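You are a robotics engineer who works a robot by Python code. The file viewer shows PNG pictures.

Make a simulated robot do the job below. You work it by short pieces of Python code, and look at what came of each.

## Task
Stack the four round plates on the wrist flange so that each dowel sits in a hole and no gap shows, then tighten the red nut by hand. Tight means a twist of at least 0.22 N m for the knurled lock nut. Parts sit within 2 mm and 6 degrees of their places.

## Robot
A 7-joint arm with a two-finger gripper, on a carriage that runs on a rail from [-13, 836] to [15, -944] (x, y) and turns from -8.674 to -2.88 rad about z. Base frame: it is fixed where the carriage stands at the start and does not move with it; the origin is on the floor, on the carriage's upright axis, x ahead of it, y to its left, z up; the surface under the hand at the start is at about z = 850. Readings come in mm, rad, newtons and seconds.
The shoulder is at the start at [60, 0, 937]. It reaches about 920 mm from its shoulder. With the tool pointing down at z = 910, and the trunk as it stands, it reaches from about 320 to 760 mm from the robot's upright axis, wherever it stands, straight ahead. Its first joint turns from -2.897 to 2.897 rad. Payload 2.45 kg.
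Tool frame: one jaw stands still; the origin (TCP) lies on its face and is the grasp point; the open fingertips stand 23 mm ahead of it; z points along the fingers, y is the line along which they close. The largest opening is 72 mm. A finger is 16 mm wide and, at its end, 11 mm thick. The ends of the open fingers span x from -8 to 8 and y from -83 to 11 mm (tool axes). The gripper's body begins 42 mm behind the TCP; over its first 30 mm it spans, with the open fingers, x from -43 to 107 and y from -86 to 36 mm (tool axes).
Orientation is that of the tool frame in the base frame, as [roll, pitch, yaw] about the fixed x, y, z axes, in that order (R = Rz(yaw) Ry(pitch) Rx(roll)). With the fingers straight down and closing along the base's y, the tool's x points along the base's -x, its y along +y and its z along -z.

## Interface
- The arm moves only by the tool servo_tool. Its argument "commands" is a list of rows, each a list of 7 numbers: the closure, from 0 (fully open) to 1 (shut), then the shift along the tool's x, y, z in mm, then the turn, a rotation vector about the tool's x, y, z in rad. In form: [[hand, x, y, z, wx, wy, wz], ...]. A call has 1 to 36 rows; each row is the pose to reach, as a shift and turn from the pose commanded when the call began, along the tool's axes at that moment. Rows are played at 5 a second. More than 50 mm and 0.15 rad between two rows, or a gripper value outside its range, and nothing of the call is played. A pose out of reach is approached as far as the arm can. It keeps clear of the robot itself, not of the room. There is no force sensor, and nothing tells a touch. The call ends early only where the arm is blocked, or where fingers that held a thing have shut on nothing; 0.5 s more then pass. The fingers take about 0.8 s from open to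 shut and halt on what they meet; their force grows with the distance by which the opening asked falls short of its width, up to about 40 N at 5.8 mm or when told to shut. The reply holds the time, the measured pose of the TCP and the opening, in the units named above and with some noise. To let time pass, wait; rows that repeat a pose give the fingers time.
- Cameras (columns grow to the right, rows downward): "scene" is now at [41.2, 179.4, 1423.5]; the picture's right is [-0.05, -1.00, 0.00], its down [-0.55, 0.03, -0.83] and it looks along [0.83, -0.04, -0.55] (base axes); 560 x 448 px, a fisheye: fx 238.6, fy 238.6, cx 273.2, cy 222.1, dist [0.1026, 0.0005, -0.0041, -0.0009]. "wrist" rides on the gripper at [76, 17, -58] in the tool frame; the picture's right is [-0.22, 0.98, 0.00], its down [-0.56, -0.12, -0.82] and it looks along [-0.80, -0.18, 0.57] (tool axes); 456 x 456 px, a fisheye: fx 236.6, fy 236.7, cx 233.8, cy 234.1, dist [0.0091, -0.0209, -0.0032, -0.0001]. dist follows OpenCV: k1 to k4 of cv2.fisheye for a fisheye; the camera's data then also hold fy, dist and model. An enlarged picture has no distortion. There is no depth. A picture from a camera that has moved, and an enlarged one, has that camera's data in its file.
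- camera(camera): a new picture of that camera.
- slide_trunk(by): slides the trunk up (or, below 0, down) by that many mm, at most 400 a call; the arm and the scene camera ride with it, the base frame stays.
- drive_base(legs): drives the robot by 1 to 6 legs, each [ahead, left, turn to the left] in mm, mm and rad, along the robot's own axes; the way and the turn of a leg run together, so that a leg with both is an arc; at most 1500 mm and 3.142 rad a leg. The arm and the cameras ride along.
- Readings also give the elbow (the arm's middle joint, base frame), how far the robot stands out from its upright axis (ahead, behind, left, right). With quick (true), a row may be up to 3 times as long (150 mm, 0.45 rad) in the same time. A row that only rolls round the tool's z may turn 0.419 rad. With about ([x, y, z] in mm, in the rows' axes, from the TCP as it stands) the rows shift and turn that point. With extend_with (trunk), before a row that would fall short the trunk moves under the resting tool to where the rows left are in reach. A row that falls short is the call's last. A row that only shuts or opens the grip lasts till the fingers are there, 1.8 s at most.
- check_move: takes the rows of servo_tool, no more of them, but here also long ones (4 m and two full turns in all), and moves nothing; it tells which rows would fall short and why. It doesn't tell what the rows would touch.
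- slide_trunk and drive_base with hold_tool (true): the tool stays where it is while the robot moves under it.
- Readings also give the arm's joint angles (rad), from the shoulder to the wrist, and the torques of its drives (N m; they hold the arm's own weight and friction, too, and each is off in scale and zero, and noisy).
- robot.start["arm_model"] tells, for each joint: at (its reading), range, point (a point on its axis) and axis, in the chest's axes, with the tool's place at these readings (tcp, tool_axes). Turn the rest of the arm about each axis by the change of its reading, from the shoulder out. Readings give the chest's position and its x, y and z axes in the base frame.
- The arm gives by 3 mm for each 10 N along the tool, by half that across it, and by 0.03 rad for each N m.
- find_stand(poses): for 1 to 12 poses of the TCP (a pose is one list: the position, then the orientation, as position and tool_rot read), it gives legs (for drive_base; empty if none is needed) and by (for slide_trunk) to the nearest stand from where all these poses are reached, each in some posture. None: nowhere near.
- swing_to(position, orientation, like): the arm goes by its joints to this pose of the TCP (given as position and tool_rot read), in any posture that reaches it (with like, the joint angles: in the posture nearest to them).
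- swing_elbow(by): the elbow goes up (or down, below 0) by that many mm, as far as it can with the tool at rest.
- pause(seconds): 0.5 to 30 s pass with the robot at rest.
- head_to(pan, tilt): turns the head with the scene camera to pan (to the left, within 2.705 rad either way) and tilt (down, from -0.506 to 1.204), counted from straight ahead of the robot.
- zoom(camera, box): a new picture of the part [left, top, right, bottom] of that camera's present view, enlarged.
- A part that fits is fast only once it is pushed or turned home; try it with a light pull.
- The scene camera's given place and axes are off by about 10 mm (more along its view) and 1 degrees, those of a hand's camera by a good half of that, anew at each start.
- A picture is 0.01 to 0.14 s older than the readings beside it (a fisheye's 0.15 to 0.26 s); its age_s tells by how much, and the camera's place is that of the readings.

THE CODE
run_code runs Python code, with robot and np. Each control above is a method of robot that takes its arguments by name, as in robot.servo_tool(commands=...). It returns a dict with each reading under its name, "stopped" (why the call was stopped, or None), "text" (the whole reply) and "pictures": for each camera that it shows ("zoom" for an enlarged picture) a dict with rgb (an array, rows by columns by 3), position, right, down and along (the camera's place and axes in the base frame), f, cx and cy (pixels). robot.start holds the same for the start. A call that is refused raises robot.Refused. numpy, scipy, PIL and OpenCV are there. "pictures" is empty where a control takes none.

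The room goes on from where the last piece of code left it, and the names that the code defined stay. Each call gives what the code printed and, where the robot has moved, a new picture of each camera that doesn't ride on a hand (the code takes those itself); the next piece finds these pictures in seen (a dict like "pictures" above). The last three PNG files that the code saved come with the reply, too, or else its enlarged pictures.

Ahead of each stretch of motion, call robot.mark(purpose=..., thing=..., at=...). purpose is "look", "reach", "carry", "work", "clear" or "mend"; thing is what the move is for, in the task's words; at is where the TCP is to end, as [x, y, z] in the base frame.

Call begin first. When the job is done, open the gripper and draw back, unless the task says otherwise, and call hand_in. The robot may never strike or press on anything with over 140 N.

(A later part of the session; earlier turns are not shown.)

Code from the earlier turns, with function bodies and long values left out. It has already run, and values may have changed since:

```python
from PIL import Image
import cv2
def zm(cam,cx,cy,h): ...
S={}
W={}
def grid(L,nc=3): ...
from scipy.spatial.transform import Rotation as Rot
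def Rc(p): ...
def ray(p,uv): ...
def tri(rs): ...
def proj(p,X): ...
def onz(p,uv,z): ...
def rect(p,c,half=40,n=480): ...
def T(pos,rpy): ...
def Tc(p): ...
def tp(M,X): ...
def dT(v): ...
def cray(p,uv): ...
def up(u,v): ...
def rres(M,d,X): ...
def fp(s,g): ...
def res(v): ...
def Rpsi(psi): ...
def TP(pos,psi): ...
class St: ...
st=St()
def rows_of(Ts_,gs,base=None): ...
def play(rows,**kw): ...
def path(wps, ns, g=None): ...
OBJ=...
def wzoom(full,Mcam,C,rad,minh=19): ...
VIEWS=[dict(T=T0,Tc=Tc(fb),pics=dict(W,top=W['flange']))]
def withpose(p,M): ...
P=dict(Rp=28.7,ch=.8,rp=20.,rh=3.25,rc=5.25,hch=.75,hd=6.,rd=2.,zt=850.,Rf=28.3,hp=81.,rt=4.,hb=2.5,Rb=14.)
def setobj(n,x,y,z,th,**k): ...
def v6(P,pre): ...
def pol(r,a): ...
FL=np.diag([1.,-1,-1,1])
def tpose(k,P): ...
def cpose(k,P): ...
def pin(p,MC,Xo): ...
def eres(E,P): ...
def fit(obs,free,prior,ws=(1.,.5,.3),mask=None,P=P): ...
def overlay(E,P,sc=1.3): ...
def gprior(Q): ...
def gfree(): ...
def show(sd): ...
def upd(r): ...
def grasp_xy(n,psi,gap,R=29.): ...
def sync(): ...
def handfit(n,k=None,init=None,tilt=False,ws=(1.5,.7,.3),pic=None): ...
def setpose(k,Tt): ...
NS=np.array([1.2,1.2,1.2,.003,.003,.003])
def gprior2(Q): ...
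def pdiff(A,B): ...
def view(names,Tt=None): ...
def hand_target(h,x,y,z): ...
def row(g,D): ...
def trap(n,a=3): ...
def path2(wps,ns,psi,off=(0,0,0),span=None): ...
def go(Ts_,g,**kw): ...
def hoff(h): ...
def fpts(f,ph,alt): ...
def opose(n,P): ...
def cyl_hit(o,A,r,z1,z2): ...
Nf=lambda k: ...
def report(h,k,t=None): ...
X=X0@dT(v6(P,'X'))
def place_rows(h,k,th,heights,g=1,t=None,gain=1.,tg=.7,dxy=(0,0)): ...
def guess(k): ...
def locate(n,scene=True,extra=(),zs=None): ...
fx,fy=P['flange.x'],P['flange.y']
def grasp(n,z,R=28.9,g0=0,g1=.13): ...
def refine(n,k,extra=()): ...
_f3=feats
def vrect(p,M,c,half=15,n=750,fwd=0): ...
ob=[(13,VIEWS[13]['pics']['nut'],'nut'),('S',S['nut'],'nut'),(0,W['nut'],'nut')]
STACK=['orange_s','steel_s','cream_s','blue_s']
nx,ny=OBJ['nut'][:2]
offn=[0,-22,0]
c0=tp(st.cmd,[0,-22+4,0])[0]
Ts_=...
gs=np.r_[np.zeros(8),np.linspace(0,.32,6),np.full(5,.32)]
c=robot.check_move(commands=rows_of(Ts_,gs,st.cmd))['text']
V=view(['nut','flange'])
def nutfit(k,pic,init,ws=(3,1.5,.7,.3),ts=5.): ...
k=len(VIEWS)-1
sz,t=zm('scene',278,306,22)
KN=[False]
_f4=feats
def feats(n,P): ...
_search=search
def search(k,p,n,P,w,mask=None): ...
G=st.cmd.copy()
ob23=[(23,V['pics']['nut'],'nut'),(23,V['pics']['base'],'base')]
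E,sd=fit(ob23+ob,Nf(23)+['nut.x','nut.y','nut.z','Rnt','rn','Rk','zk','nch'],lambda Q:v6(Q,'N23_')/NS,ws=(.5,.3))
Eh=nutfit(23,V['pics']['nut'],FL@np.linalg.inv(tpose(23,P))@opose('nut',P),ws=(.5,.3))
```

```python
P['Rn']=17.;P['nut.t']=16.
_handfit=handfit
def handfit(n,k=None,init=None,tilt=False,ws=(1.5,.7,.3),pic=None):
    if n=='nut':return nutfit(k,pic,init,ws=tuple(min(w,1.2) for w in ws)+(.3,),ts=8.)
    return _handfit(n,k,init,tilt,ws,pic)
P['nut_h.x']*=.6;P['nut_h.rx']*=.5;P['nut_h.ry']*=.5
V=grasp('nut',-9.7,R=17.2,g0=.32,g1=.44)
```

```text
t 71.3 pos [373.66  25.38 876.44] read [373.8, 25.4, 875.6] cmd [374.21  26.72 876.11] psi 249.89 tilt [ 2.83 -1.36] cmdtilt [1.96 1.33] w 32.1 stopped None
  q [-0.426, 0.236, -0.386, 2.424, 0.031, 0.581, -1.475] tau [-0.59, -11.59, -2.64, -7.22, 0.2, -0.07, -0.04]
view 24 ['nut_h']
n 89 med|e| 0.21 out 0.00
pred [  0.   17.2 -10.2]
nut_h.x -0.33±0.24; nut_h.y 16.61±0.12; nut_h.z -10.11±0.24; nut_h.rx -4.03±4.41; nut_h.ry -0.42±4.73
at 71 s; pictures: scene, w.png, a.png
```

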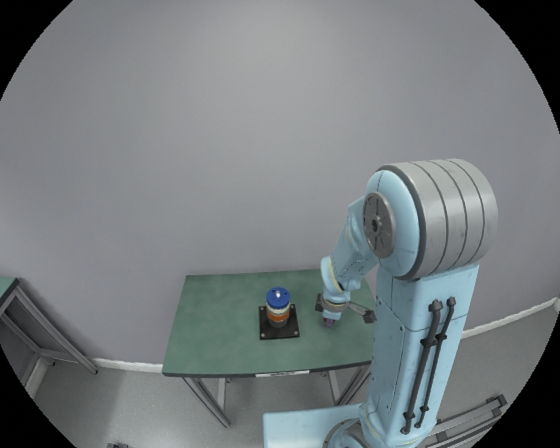

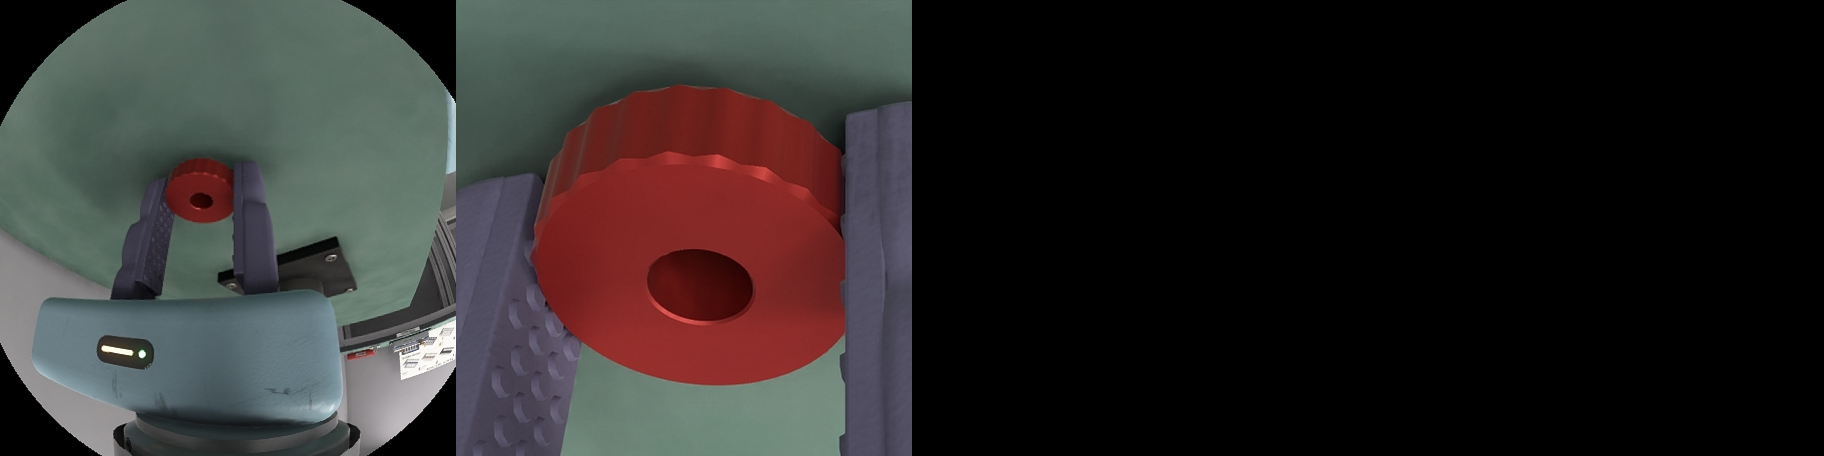

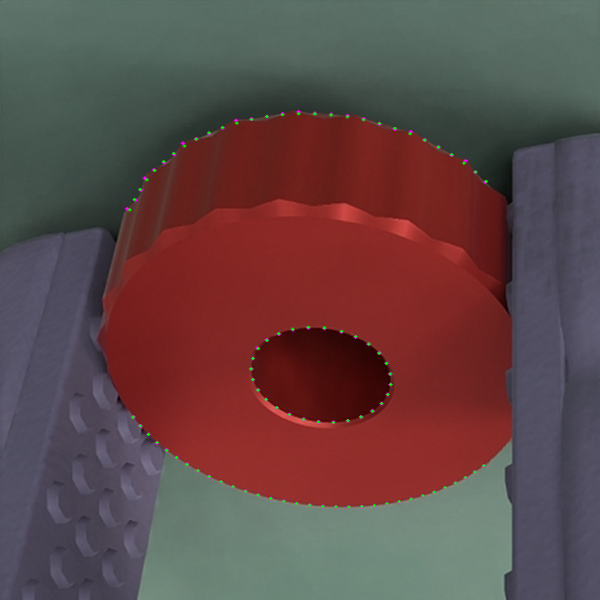

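```python
Ts_=path2([[nx,ny+5,935],[392,95,1014],[fx,fy-4,1014],[fx,fy,1002]],[5,6,5,3],335,hoff('nut_h'),span=(2,17))
c=robot.check_move(commands=rows_of(Ts_,[1]*len(Ts_),st.cmd))['text'];print(c)
assert c.startswith('every row')
robot.mark(purpose='carry',thing='red nut',at=[float(Ts_[-1][0,3]),float(Ts_[-1][1,3]),1003])
r=go(Ts_,1);print([l for l in r['text'].split('\n') if 'allow' in l]);k=locate('nut',scene=False)
Image.fromarray(VIEWS[k]['sz']['rgb']).save('z.png')
```

```text
max step 20.3 114.0
every row is in reach
t 75.6 pos [ 387.11  145.48 1014.09] read [388.2, 145.1, 1011.1] cmd [ 387.24  146.4  1012.11] psi 334.78 tilt [ 2.   -2.03] cmdtilt [-0.  0.] w 32.1 stopped None
  q [-0.586, 0.072, -0.176, 2.079, -0.305, 1.164, -2.615] tau [-0.25, -11.05, -1.96, -9.49, 0.37, -0.03, 0.01]
["joints allow a turn about the tool's z of: [5.585, -0.349]"]
view 25 ['nut_h', 'flange']
n 80 med|e| 0.22 out 0.03
pred [ -0.33  16.61 -10.11]
nut_h.x -0.26±0.26; nut_h.y 16.48±0.14; nut_h.z -9.96±0.27; nut_h.rx -4.61±4.62; nut_h.ry -1.38±5.05
n 76 med|e| 0.63 out 0.00
bottom centre - post [ 0.6  -1.68] above flange 87.21 th 334.78 tilt [-2.09  6.96] vis-cmd [ 0.47 -1.36  1.73 -2.2  -2.81 -3.93]
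n 239 med|e| 0.63 out 0.00
N25_0 1.03±0.09; N25_1 -0.10±0.06; N25_2 0.66±0.13; N25_3 -0.86±0.84; N25_4 -1.28±0.85; N25_5 -1.61±1.32
bottom centre - post [ 0.89 -1.58] above flange 86.79 th 334.87 tilt [0.23 7.02] vis-cmd [ 0.84 -1.27  1.32 -2.27 -0.48 -2.31]
at 76 s; pictures: scene, a.png, z.png
```

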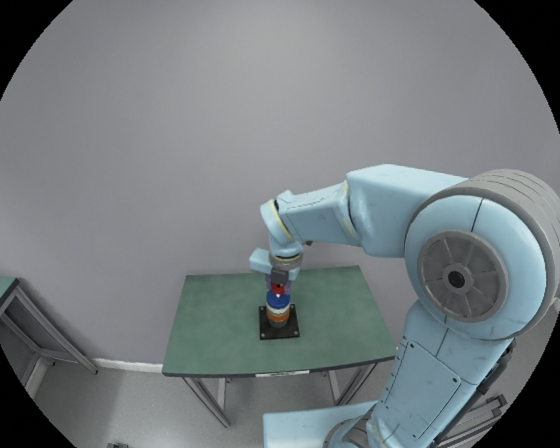

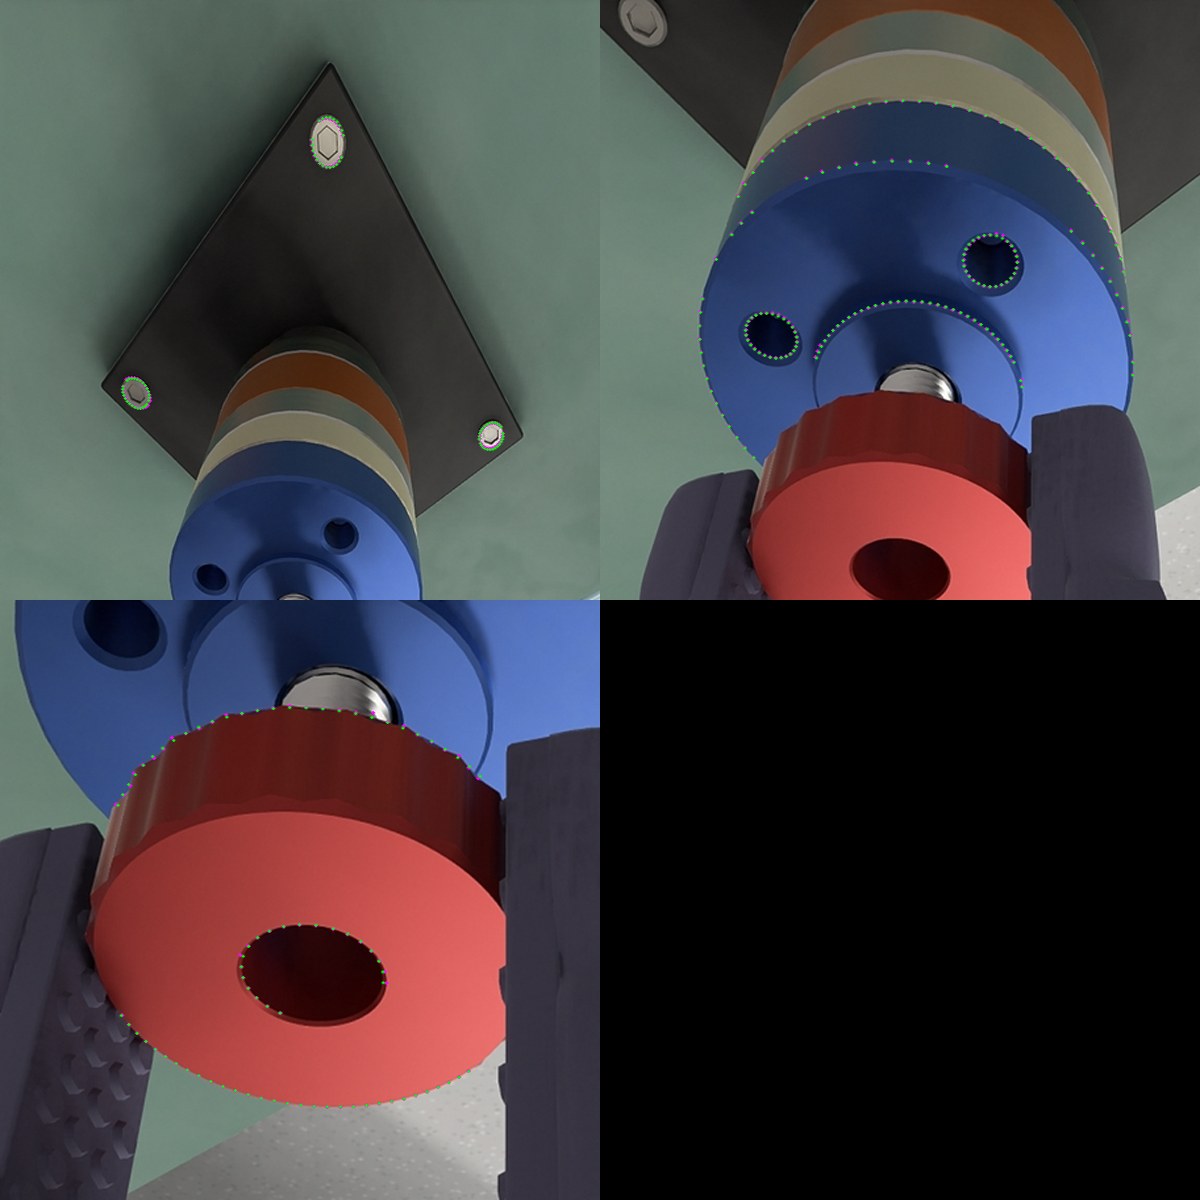

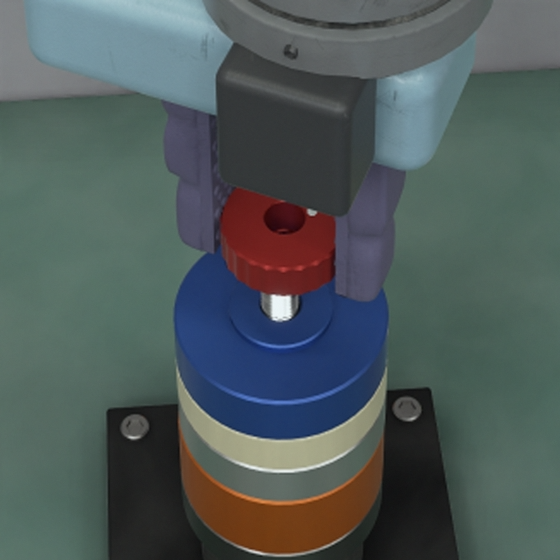

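```python
refine('nut',k)
rows=place_rows('nut_h',k,335,[86,84.5,83,81,79,77.5],gain=.6,tg=.5);print(np.array(rows)[-1])
r=play(rows);k=locate('nut',scene=False);refine('nut',k)
```

```text
n 425 med|e| 0.36 out 0.00
N25_0 0.88±0.21; N25_1 0.01±0.11; N25_2 0.26±0.21; N25_3 -0.64±0.91; N25_4 -0.24±1.64; N25_5 -0.09±1.46; blue_s.x 393.84±0.15; blue_s.y 161.29±0.06; blue_s.z 968.10±0.22; blue_s.th 341.20±0.16
bottom centre - post [ 0.76 -1.62] above flange 87.20 th 334.78 tilt [-0.8   7.26] vis-cmd [ 0.66 -1.3   1.73 -2.5  -1.52 -3.83]
stack top [-0.12, -0.31, 67.45]
[ 1.   -0.74 -0.62  9.74  0.   -0.   -0.  ]
t 77.0 pos [ 387.3   148.73 1003.36] read [388.0, 146.8, 1002.5] cmd [ 386.84  147.28 1002.37] psi 335.17 tilt [ 0.5  -2.46] cmdtilt [-0.43  3.63] w 32.1 stopped None
  q [-0.586, 0.082, -0.173, 2.1, -0.29, 1.124, -2.608] tau [0.4, -12.47, -2.42, -9.09, 0.37, 0.17, -0.08]
view 26 ['nut_h', 'flange']
n 79 med|e| 0.17 out 0.03
pred [-0.26 16.48 -9.96]
nut_h.x -0.39±0.26; nut_h.y 16.57±0.14; nut_h.z -10.16±0.27; nut_h.rx -4.68±4.75; nut_h.ry -5.95±5.16
SCENE CAM MOVED [  41.5  179.6 1423. ]
n 74 med|e| 0.55 out 0.00
bottom centre - post [-0.13  0.1 ] above flange 77.60 th 335.24 tilt [-4.81  9.8 ] vis-cmd [ 0.32 -0.61  2.09 -6.69 -1.81  0.39]
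n 220 med|e| 0.53 out 0.00
N26_0 0.51±0.09; N26_1 2.20±0.06; N26_2 -1.02±0.13; N26_3 1.43±0.83; N26_4 2.52±0.84; N26_5 -1.27±1.30
bottom centre - post [-0.4  -0.03] above flange 77.56 th 335.25 tilt [-6.83  8.96] vis-cmd [ 0.   -0.75  2.03 -5.85 -3.82  0.47]
n 382 med|e| 0.42 out 0.00
N26_0 0.80±0.22; N26_1 2.16±0.12; N26_2 -1.02±0.21; N26_3 1.22±0.98; N26_4 0.44±1.76; N26_5 -1.25±1.49; blue_s.x 393.99±0.15; blue_s.y 161.32±0.07; blue_s.z 967.91±0.22; blue_s.th 341.16±0.16
bottom centre - post [-0.16 -0.09] above flange 77.57 th 335.25 tilt [-4.85  8.27] vis-cmd [ 0.29 -0.84  2.03 -5.17 -1.85  0.45]
stack top [0.03, -0.28, 67.25]
at 77 s; pictures: scene, a.png
```

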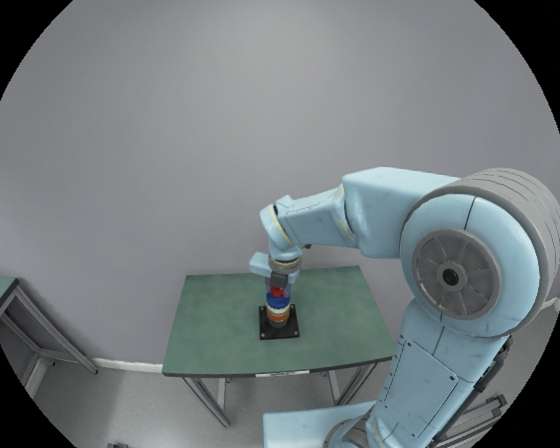

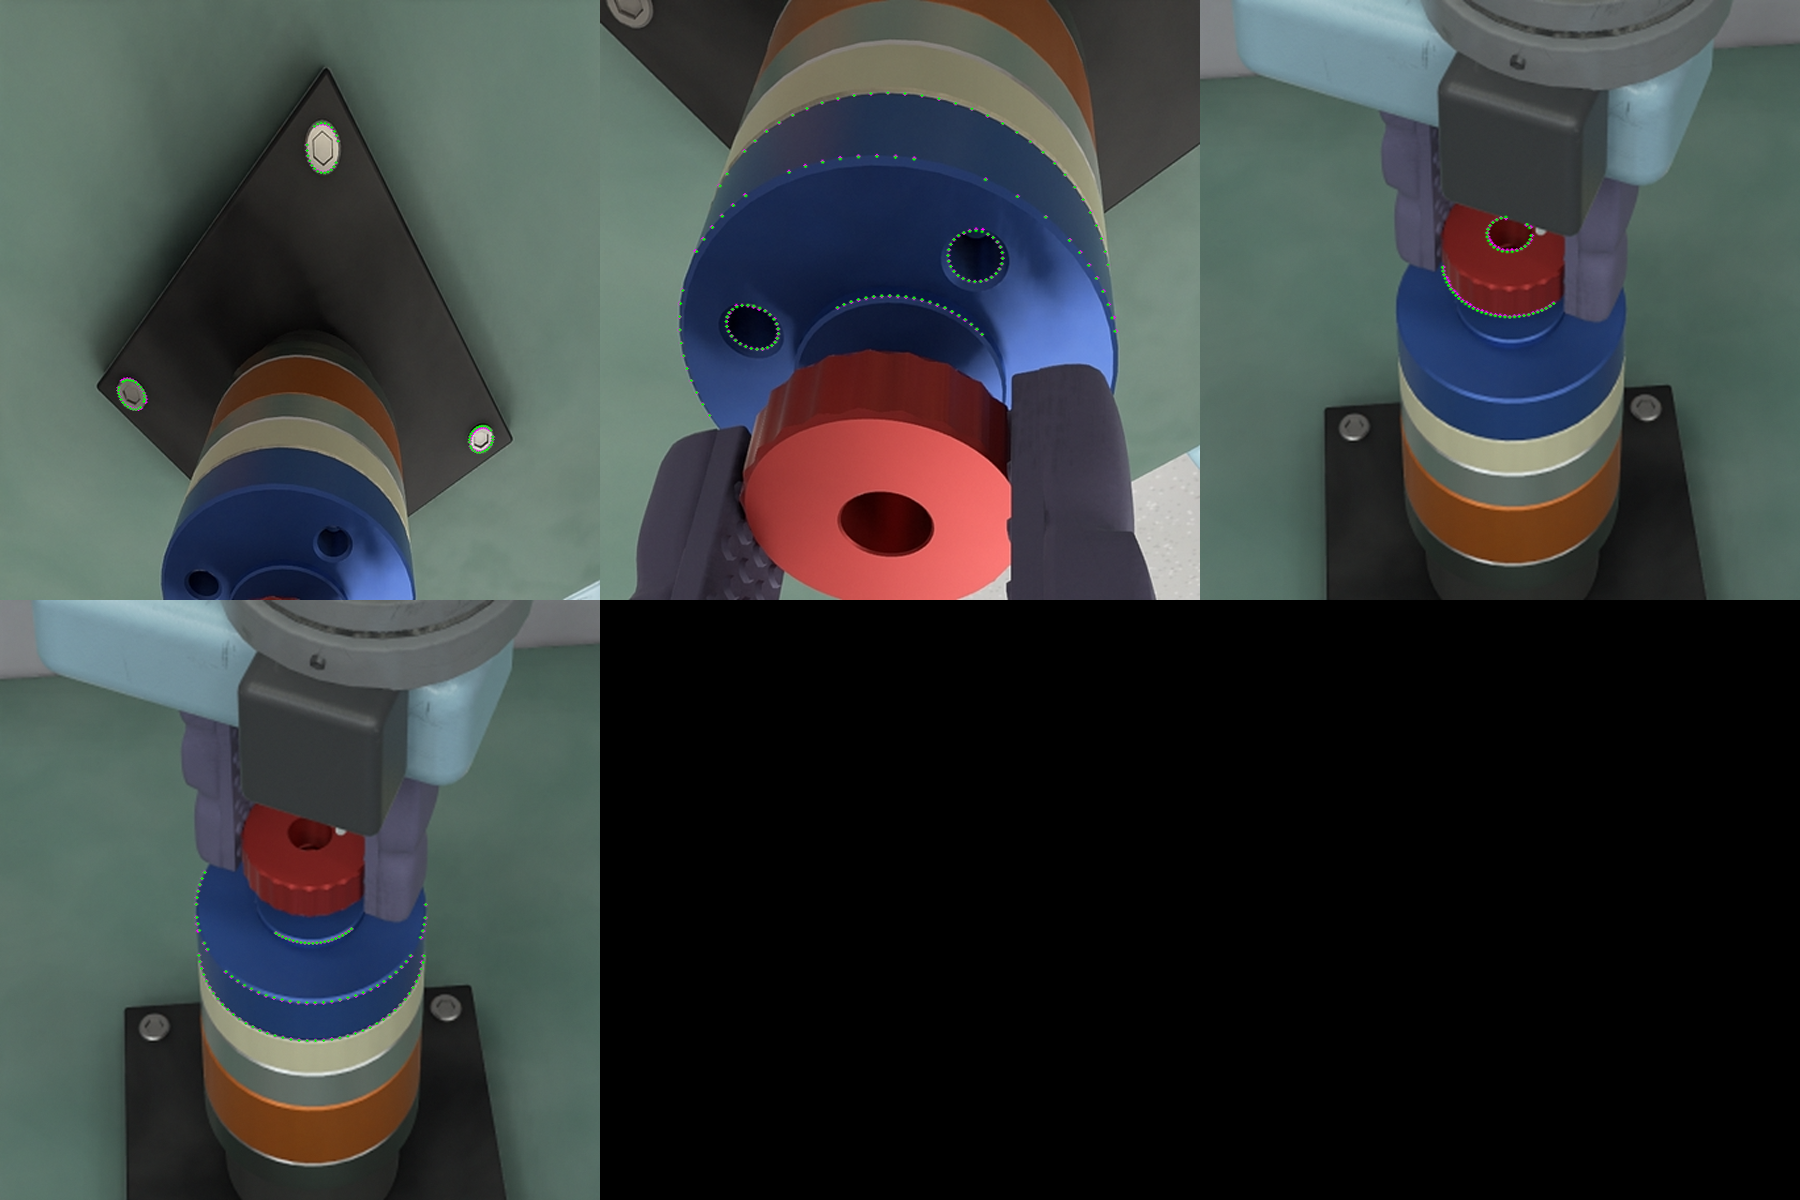

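```python
NOFF=np.array([-.35,-16.55,0.]);CEN=np.array([fx+.1,fy+.1])
def npose(psi,z,off=None,cen=None):
    off=NOFF if off is None else np.array(off);cen=CEN if cen is None else cen
    M=TP([0,0,0],psi);M[:3,3]=np.r_[cen,z]-M[:3,:3]@off;return M
print(tp(st.cmd,NOFF),CEN)
robot.mark(purpose='work',thing='red nut',at=[*map(float,npose(335,998.5)[:3,3])])
r=go([npose(335,z) for z in (1001,999.7,998.4)],1);k=locate('nut',scene=False);refine('nut',k)
```

```text
[[ 393.46  162.45 1002.42]] [394.06 161.7 ]
t 77.8 pos [ 387.39  148.58 1003.22] read [388.0, 146.8, 1002.3] cmd [387.38 146.55 998.4 ] psi 335.34 tilt [2.71 1.53] cmdtilt [-0.  0.] w 32.1 stopped None
  q [-0.585, 0.082, -0.173, 2.101, -0.284, 1.119, -2.613] tau [1.14, -6.92, -2.64, -5.51, -0.06, 0.03, -0.02]
view 27 ['nut_h', 'flange']
n 79 med|e| 0.33 out 0.03
pred [ -0.39  16.57 -10.16]
nut_h.x -0.04±0.27; nut_h.y 16.39±0.14; nut_h.z -10.27±0.27; nut_h.rx -2.60±4.78; nut_h.ry -2.98±5.11
n 75 med|e| 0.57 out 0.00
bottom centre - post [ 0.19 -0.16] above flange 76.40 th 335.32 tilt [-4.74  3.23] vis-cmd [-0.14  0.03  4.9   0.38 -3.12  5.62]
n 190 med|e| 0.56 out 0.02
N27_0 0.70±0.09; N27_1 1.82±0.06; N27_2 0.13±0.13; N27_3 -1.10±0.85; N27_4 0.69±0.86; N27_5 0.52±1.32
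bottom centre - post [ 0.22 -0.11] above flange 76.18 th 335.31 tilt [-4.49  3.38] vis-cmd [-0.11  0.09  4.68  0.23 -2.87  5.39]
n 339 med|e| 0.39 out 0.01
N27_0 0.52±0.21; N27_1 1.95±0.12; N27_2 -0.00±0.21; N27_3 -0.52±0.99; N27_4 2.05±1.72; N27_5 0.16±1.48; blue_s.x 393.82±0.15; blue_s.y 161.25±0.07; blue_s.z 968.10±0.22; blue_s.th 341.27±0.17
bottom centre - post [ 0.04 -0.15] above flange 76.32 th 335.33 tilt [-5.98  3.42] vis-cmd [-0.33  0.04  4.82  0.18 -4.36  5.74]
stack top [-0.14, -0.34, 67.44]
at 78 s; pictures: scene, a.png
```

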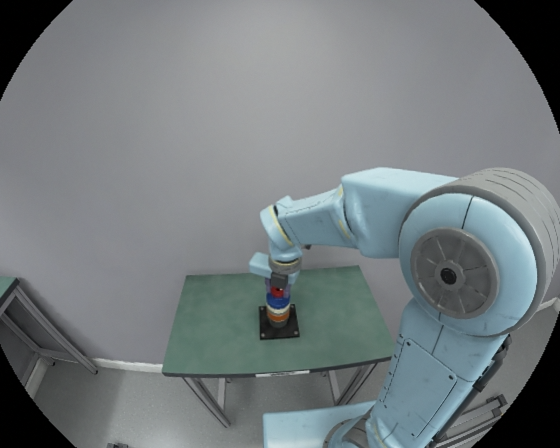

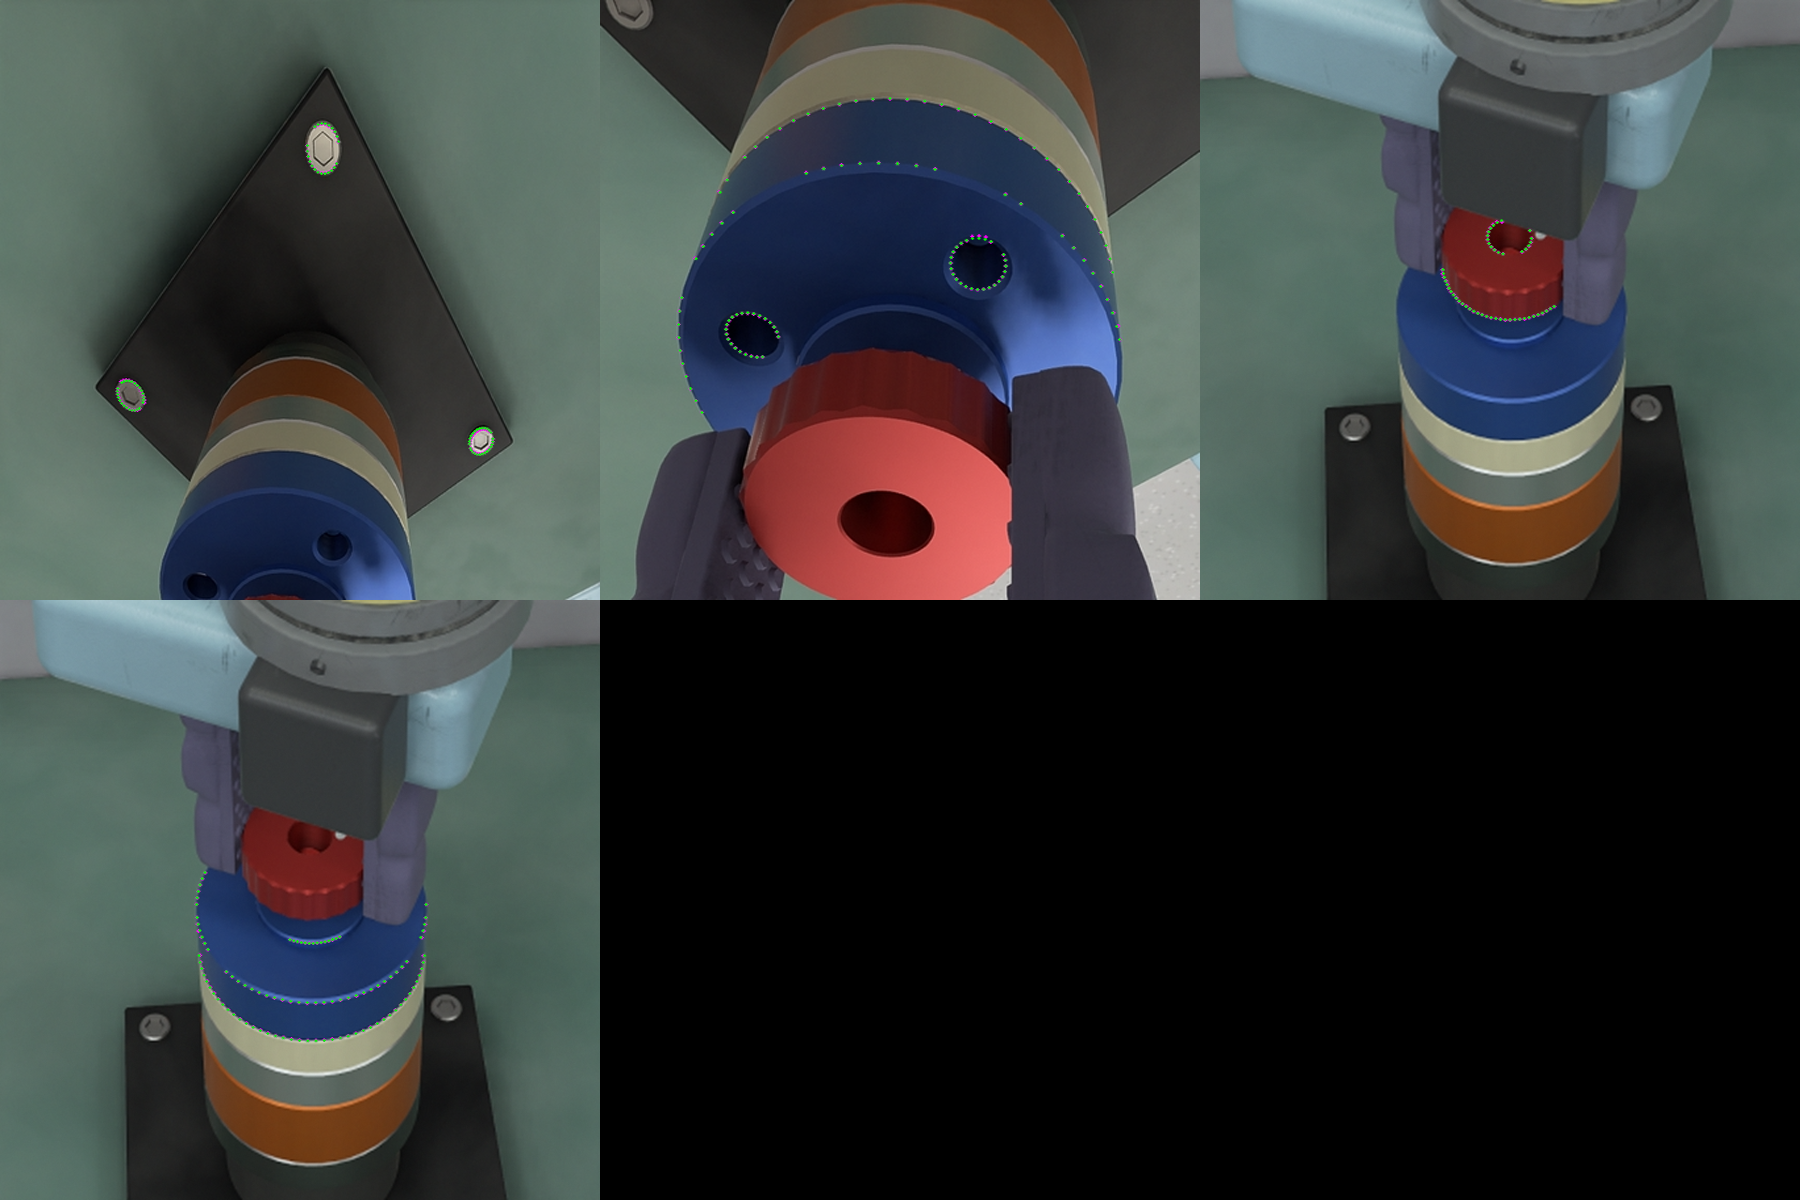

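```python
def screw(p0,p1,z0,z1,step=.147):
    n=int(np.ceil(np.radians(abs(p1-p0))/step))+1;s=trap(n,1)
    return [npose(p0+a*(p1-p0),z0+a*(z1-z0)) for a in s]
Ts_=screw(335,20,998.4,997.4,.3);print(robot.check_move(commands=rows_of(Ts_,[1]*len(Ts_),st.cmd))['text'])
r=go(screw(335,150,998.6,998.2),1);print([l for l in r['text'].split('\n') if 'allow' in l])
k=locate('nut',scene=False);refine('nut',k)
```

```text
would fall short: row 12, 13, 14, 15, 16, 17, 18 (row 12: joint 7 at its end (1 is at the shoulder); short by 2.0 mm and 1.693 rad; another posture of the arm reaches the last pose; with extend_with the robot looks for a place from which the rows are in reach)
t 83.0 pos [ 401.48  175.5  1002.35] read [402.1, 176.7, 1001.0] cmd [402.03 176.2  998.2 ] psi 150.14 tilt [ 1.48 -3.03] cmdtilt [-0. -0.] w 32.1 stopped None
  q [-0.873, 0.157, -0.443, 2.025, -0.237, 1.147, 0.602] tau [-1.27, -8.24, -1.71, -7.41, 0.61, 0.25, 0.02]
["joints allow a turn about the tool's z of: [4.538, -3.665]"]
view 28 ['nut_h', 'flange']
n 87 med|e| 0.19 out 0.02
pred [ -0.04  16.39 -10.27]
nut_h.x -0.39±0.26; nut_h.y 16.42±0.13; nut_h.z -10.17±0.27; nut_h.rx -2.70±4.59; nut_h.ry -5.09±4.98
SCENE CAM MOVED [  40.8  179.  1423.3]
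n 78 med|e| 0.50 out 0.00
bottom centre - post [-0.08 -0.22] above flange 75.54 th 150.31 tilt [ 1.82 -1.6 ] vis-cmd [-0.34 -0.36  4.12 -3.27 -1.25  5.49]
n 153 med|e| 0.48 out 0.00
N28_0 -0.10±0.10; N28_1 0.56±0.08; N28_2 0.11±0.18; N28_3 1.33±0.89; N28_4 0.72±0.83; N28_5 -2.96±1.46
bottom centre - post [ 0.06 -0.14] above flange 75.47 th 150.31 tilt [ 2.89 -1.04] vis-cmd [-0.18 -0.27  4.04 -3.83 -0.18  5.48]
n 314 med|e| 0.46 out 0.00
N28_0 0.26±0.19; N28_1 1.02±0.15; N28_2 0.27±0.24; N28_3 4.30±1.25; N28_4 -1.99±1.21; N28_5 -3.07±1.48; blue_s.x 393.75±0.20; blue_s.y 161.73±0.09; blue_s.z 968.04±0.25; blue_s.th 341.56±26.05
bottom centre - post [-0.01  0.34] above flange 75.36 th 150.32 tilt [2.02 2.89] vis-cmd [-0.27  0.31  3.88 -7.75 -1.05  5.59]
stack top [-0.21, 0.13, 67.38]
at 83 s; pictures: scene, a.png
```

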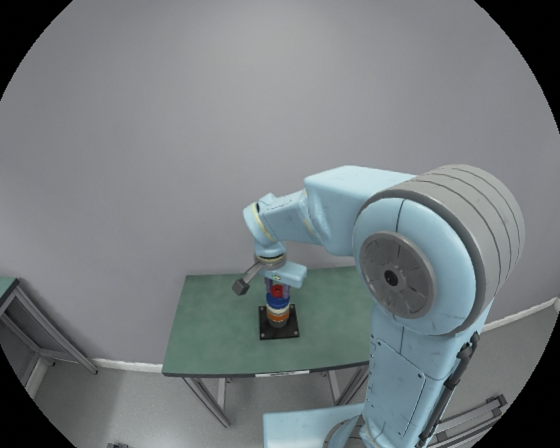

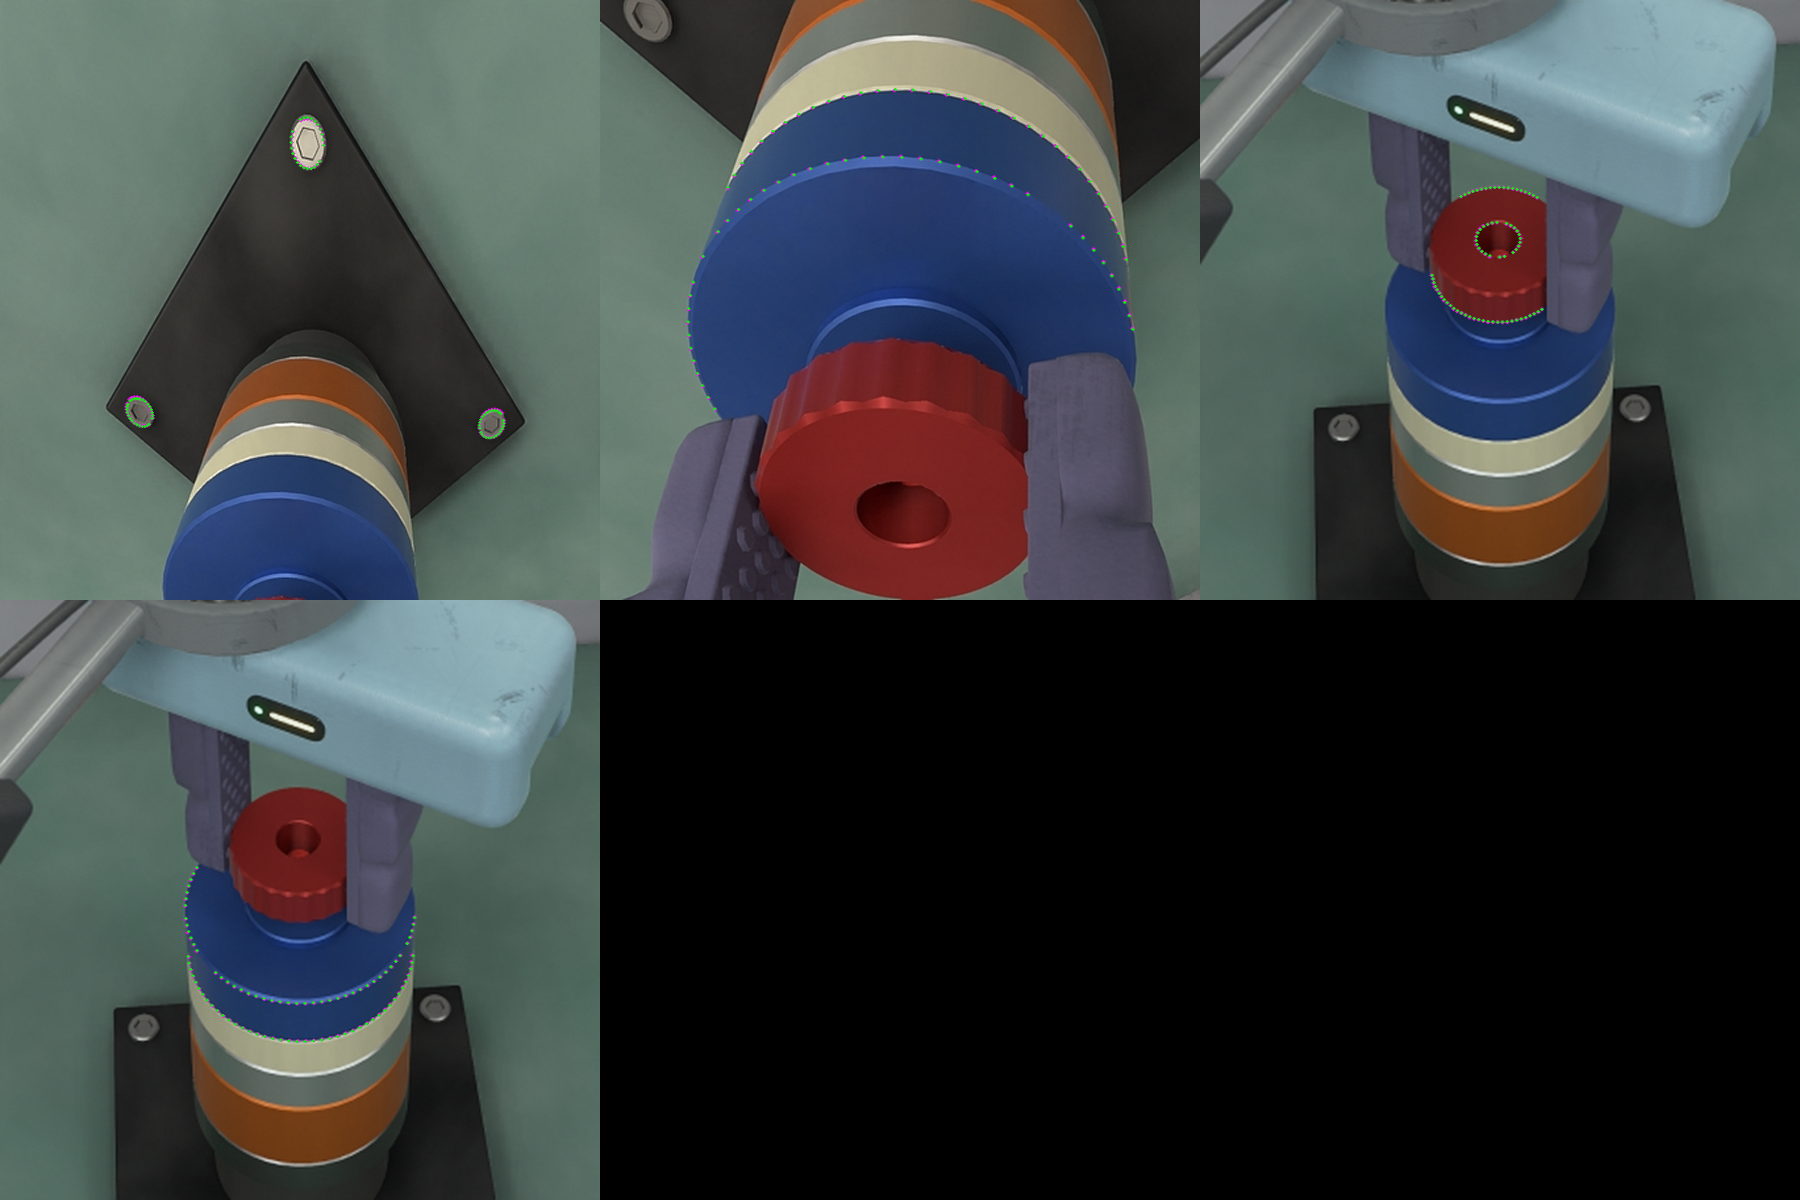

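```python
def arows(Ts_,gs,a):
    a=np.array(a,float);B=np.linalg.inv(st.cmd);rows=[];prev=np.zeros(3)
    for M,g in zip(Ts_,np.broadcast_to(gs,len(Ts_))):
        D=B@M;w=Rot.from_matrix(D[:3,:3]).as_rotvec();assert abs(w[:2]).max()<1e-6
        wz=w[2]+2*np.pi*np.round((prev[2]-w[2])/(2*np.pi));prev=np.array([0,0,wz])
        rows.append([float(g),*[round(float(x),4) for x in tp(D,a)[0]-a],0.,0.,float(wz)])
    return rows
def ago(Ts_,gs,a):
    rows=arows(Ts_,gs,a);a=[float(x) for x in a]
    c=robot.check_move(commands=rows,about=a)['text']
    assert c.startswith('every row'),c
    r=robot.servo_tool(commands=rows,about=a);st.cmd=Ts_[-1].copy();upd(r);print([l for l in r['text'].split('\n') if 'allow' in l]);assert r['stopped'] is None;return r
P['blue_s.x'],P['blue_s.y'],P['blue_s.z'],P['blue_s.th']=393.9,161.3,967.95,341.2
r=ago(screw(150,20,998.8,998.6),1,NOFF)
k=locate('nut',scene=False)
```

```text
t 86.7 pos [ 399.8   146.47 1002.26] read [399.3, 147.3, 1000.7] cmd [400.05 146.26 998.6 ] psi 20.01 tilt [-3.36  0.49] cmdtilt [0. 0.] w 32.1 stopped None
  q [-1.127, 0.154, -0.799, 2.068, -0.173, 1.138, 2.742] tau [-0.19, -7.1, -2.4, -7.08, 0.29, 0.33, 0.01]
["joints allow a turn about the tool's z of: [2.443, -5.934]"]
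view 29 ['nut_h', 'flange']
n 74 med|e| 0.24 out 0.04
pred [ -0.39  16.42 -10.17]
nut_h.x -0.21±0.27; nut_h.y 16.31±0.14; nut_h.z -9.93±0.28; nut_h.rx -2.78±4.85; nut_h.ry -5.33±5.16
n 35 med|e| 0.72 out 0.03
bottom centre - post [-0.42  1.04] above flange 75.66 th 20.17 tilt [-2.19 -1.14] vis-cmd [-0.68  1.09  3.6   1.92  3.77  2.94]
n 68 med|e| 1.19 out 0.07
N29_0 -0.16±0.23; N29_1 -0.61±0.14; N29_2 0.70±0.43; N29_3 4.51±1.48; N29_4 -0.02±1.65; N29_5 -2.68±2.15
bottom centre - post [-0.37  0.74] above flange 75.08 th 20.16 tilt [-1.04 -3.95] vis-cmd [-0.61  0.72  2.97  4.72  4.91  2.77]
at 87 s; pictures: scene, a.png
```

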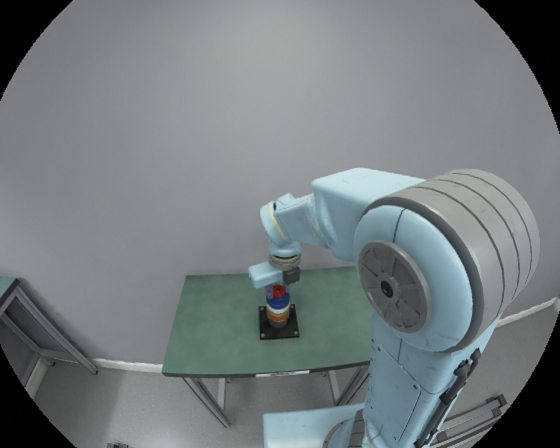

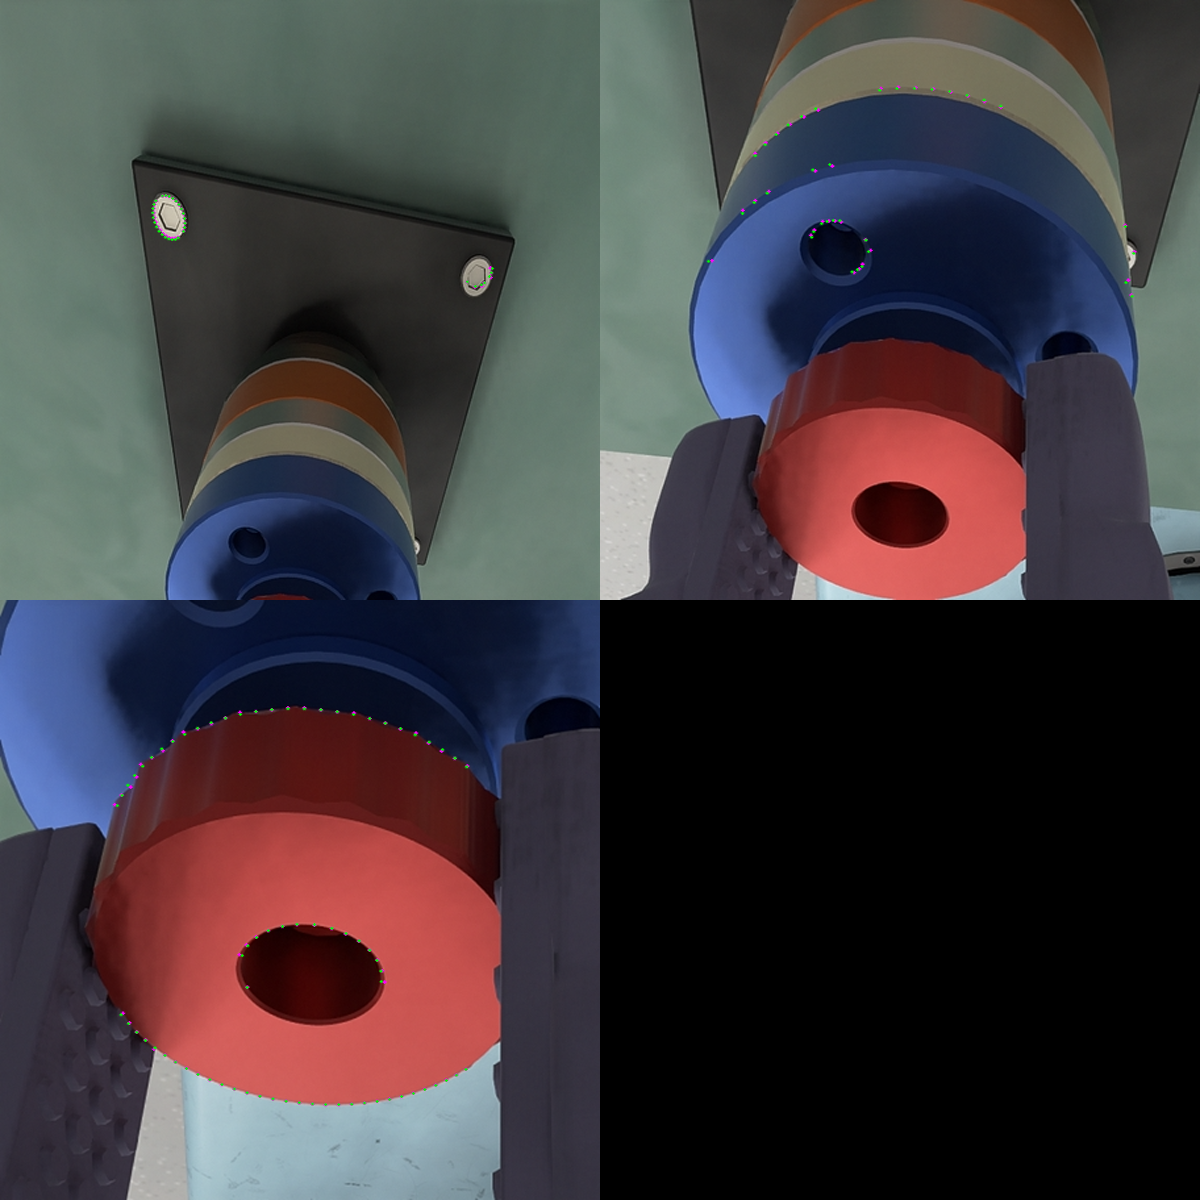

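```python
def nutloc(hexp,new=True,y=None):
    h='nut_h'
    if new:
        V=view([h]);k=len(VIEWS)-1
        V['pics']['base']=wzoom(st.full,st.T@X,[P['base.x'],P['base.y'],862],64)
        V['pics']['blue_s']=wzoom(st.full,st.T@X,[fx,fy,968],34)
        V['sz'],_=zm('scene',278,297,22);V['sz']['k']=k
        import os;os.remove('w.png')
    k=len(VIEWS)-1;V=VIEWS[k]
    M0=np.eye(4);M0[:3,3]=[-.3,16.5 if y is None else y,P[h+'.z']]
    Eh=nutfit(k,V['pics'][h],M0,ws=(2,1.2,.7,.4,.3),ts=5)
    for p in list(V['pics'].values())+[V['sz']]:
        p['occ']=[(h+'@%d'%k,17.8,-11.5,1)]+[(s_,29.5,-P[s_.split('_')[0]+'.t'],.3) for s_ in STACK];p['w']=st.r['width']
    G=st.cmd.copy();G[:3,3]=np.array([fx,fy,P['flange.z']+hexp+16])-G[:3,:3]@hoff(h);setpose(k,G)
    ob=[(k,V['pics']['base'],'base'),(k,V['pics']['blue_s'],'blue_s'),('S',V['sz'],h+'@%d'%k)]
    E,sd=fit(ob,Nf(k),lambda Q:v6(Q,'N%d_'%k)/NS,ws=(1,.6,.4,.3));M=report(h,k)
    Image.fromarray(grid(overlay(E+Eh,P),2)).save('a.png');return M[2,3]-16-P['flange.z']
hn=nutloc(74.9,new=False)
```

```text
n 75 med|e| 0.21 out 0.03
pred [-0.3  16.5  -9.93]
nut_h.x -0.36±0.25; nut_h.y 16.38±0.13; nut_h.z -10.10±0.24; nut_h.rx -1.01±3.89; nut_h.ry -1.58±4.07
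n 204 med|e| 0.53 out 0.06
bottom centre - post [-0.08 -0.01] above flange 74.60 th 20.15 tilt [-1.01 -1.79] vis-cmd [-0.19  0.02  2.72  2.2   0.83  2.55]
at 87 s; pictures: a.png
```

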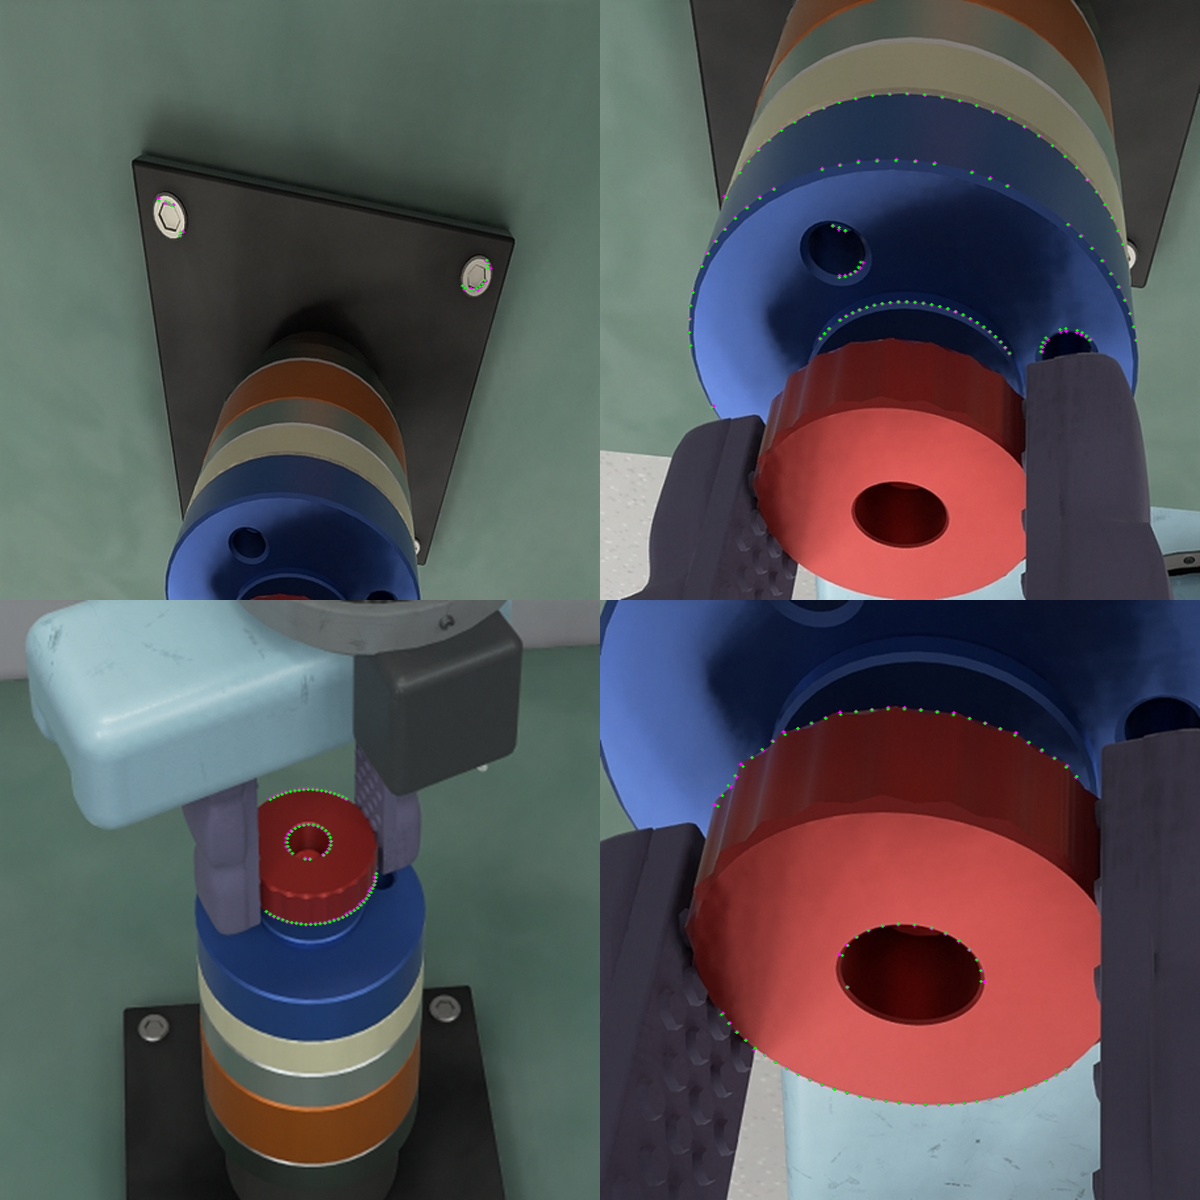

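```python
k=29;V=VIEWS[k]
def drawall(k,p,ns,size=900):
    z=size/p['rgb'].shape[0];im=cv2.resize(p['rgb'],(size,size),interpolation=cv2.INTER_CUBIC)
    for n in ns:
        MC=np.linalg.inv(cpose(k,P))@opose(n,P)
        for f in feats(n,P):
            ph=np.linspace(0,2*np.pi,90 if f[3]>10 else 30)
            for a in pin(p,MC,fpts(f,ph,0*ph)):cv2.circle(im,tuple(int(x) for x in ((a+.5)*z-.5)*16),14,(0,255,0),-1,cv2.LINE_AA,4)
    return im
sb2,t=zm('scene',278,311,22)
Image.fromarray(np.hstack([drawall(k,V['pics']['base'],['base','blue_s']),drawall('S',sb2,['base','blue_s'])])).save('a.png')
print(st.r['text'])
```

```text
clock: 86.7
position: [399.3, 147.3, 1000.7]
tool_rot: [-3.138, 0.002, 0.348]
width: 32.1
joint angles: [-1.127, 0.154, -0.799, 2.068, -0.173, 1.138, 2.742]
joint torques: [-0.19, -7.1, -2.4, -7.08, 0.29, 0.33, 0.01]
elbow: [123.2, 69.0, 1332.3]
joints allow a turn about the tool's z of: [2.443, -5.934]
trunk travel left (down, up): [-420.0, 170.0]
robot x, y, heading: [-2.9, 0.9, 0.0]
stands out: [506.0, 228.0, 1048.0, 1156.0]
chest position: [-0.5, 0.6, 935.5]
chest axes: [[1.0, -0.0001, 0.0002], [0.0001, 1.0, 0.0002], [-0.0002, -0.0002, 1.0]]
head pan, tilt: [-0.051, 0.586]
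at 87 s; pictures: a.png
```

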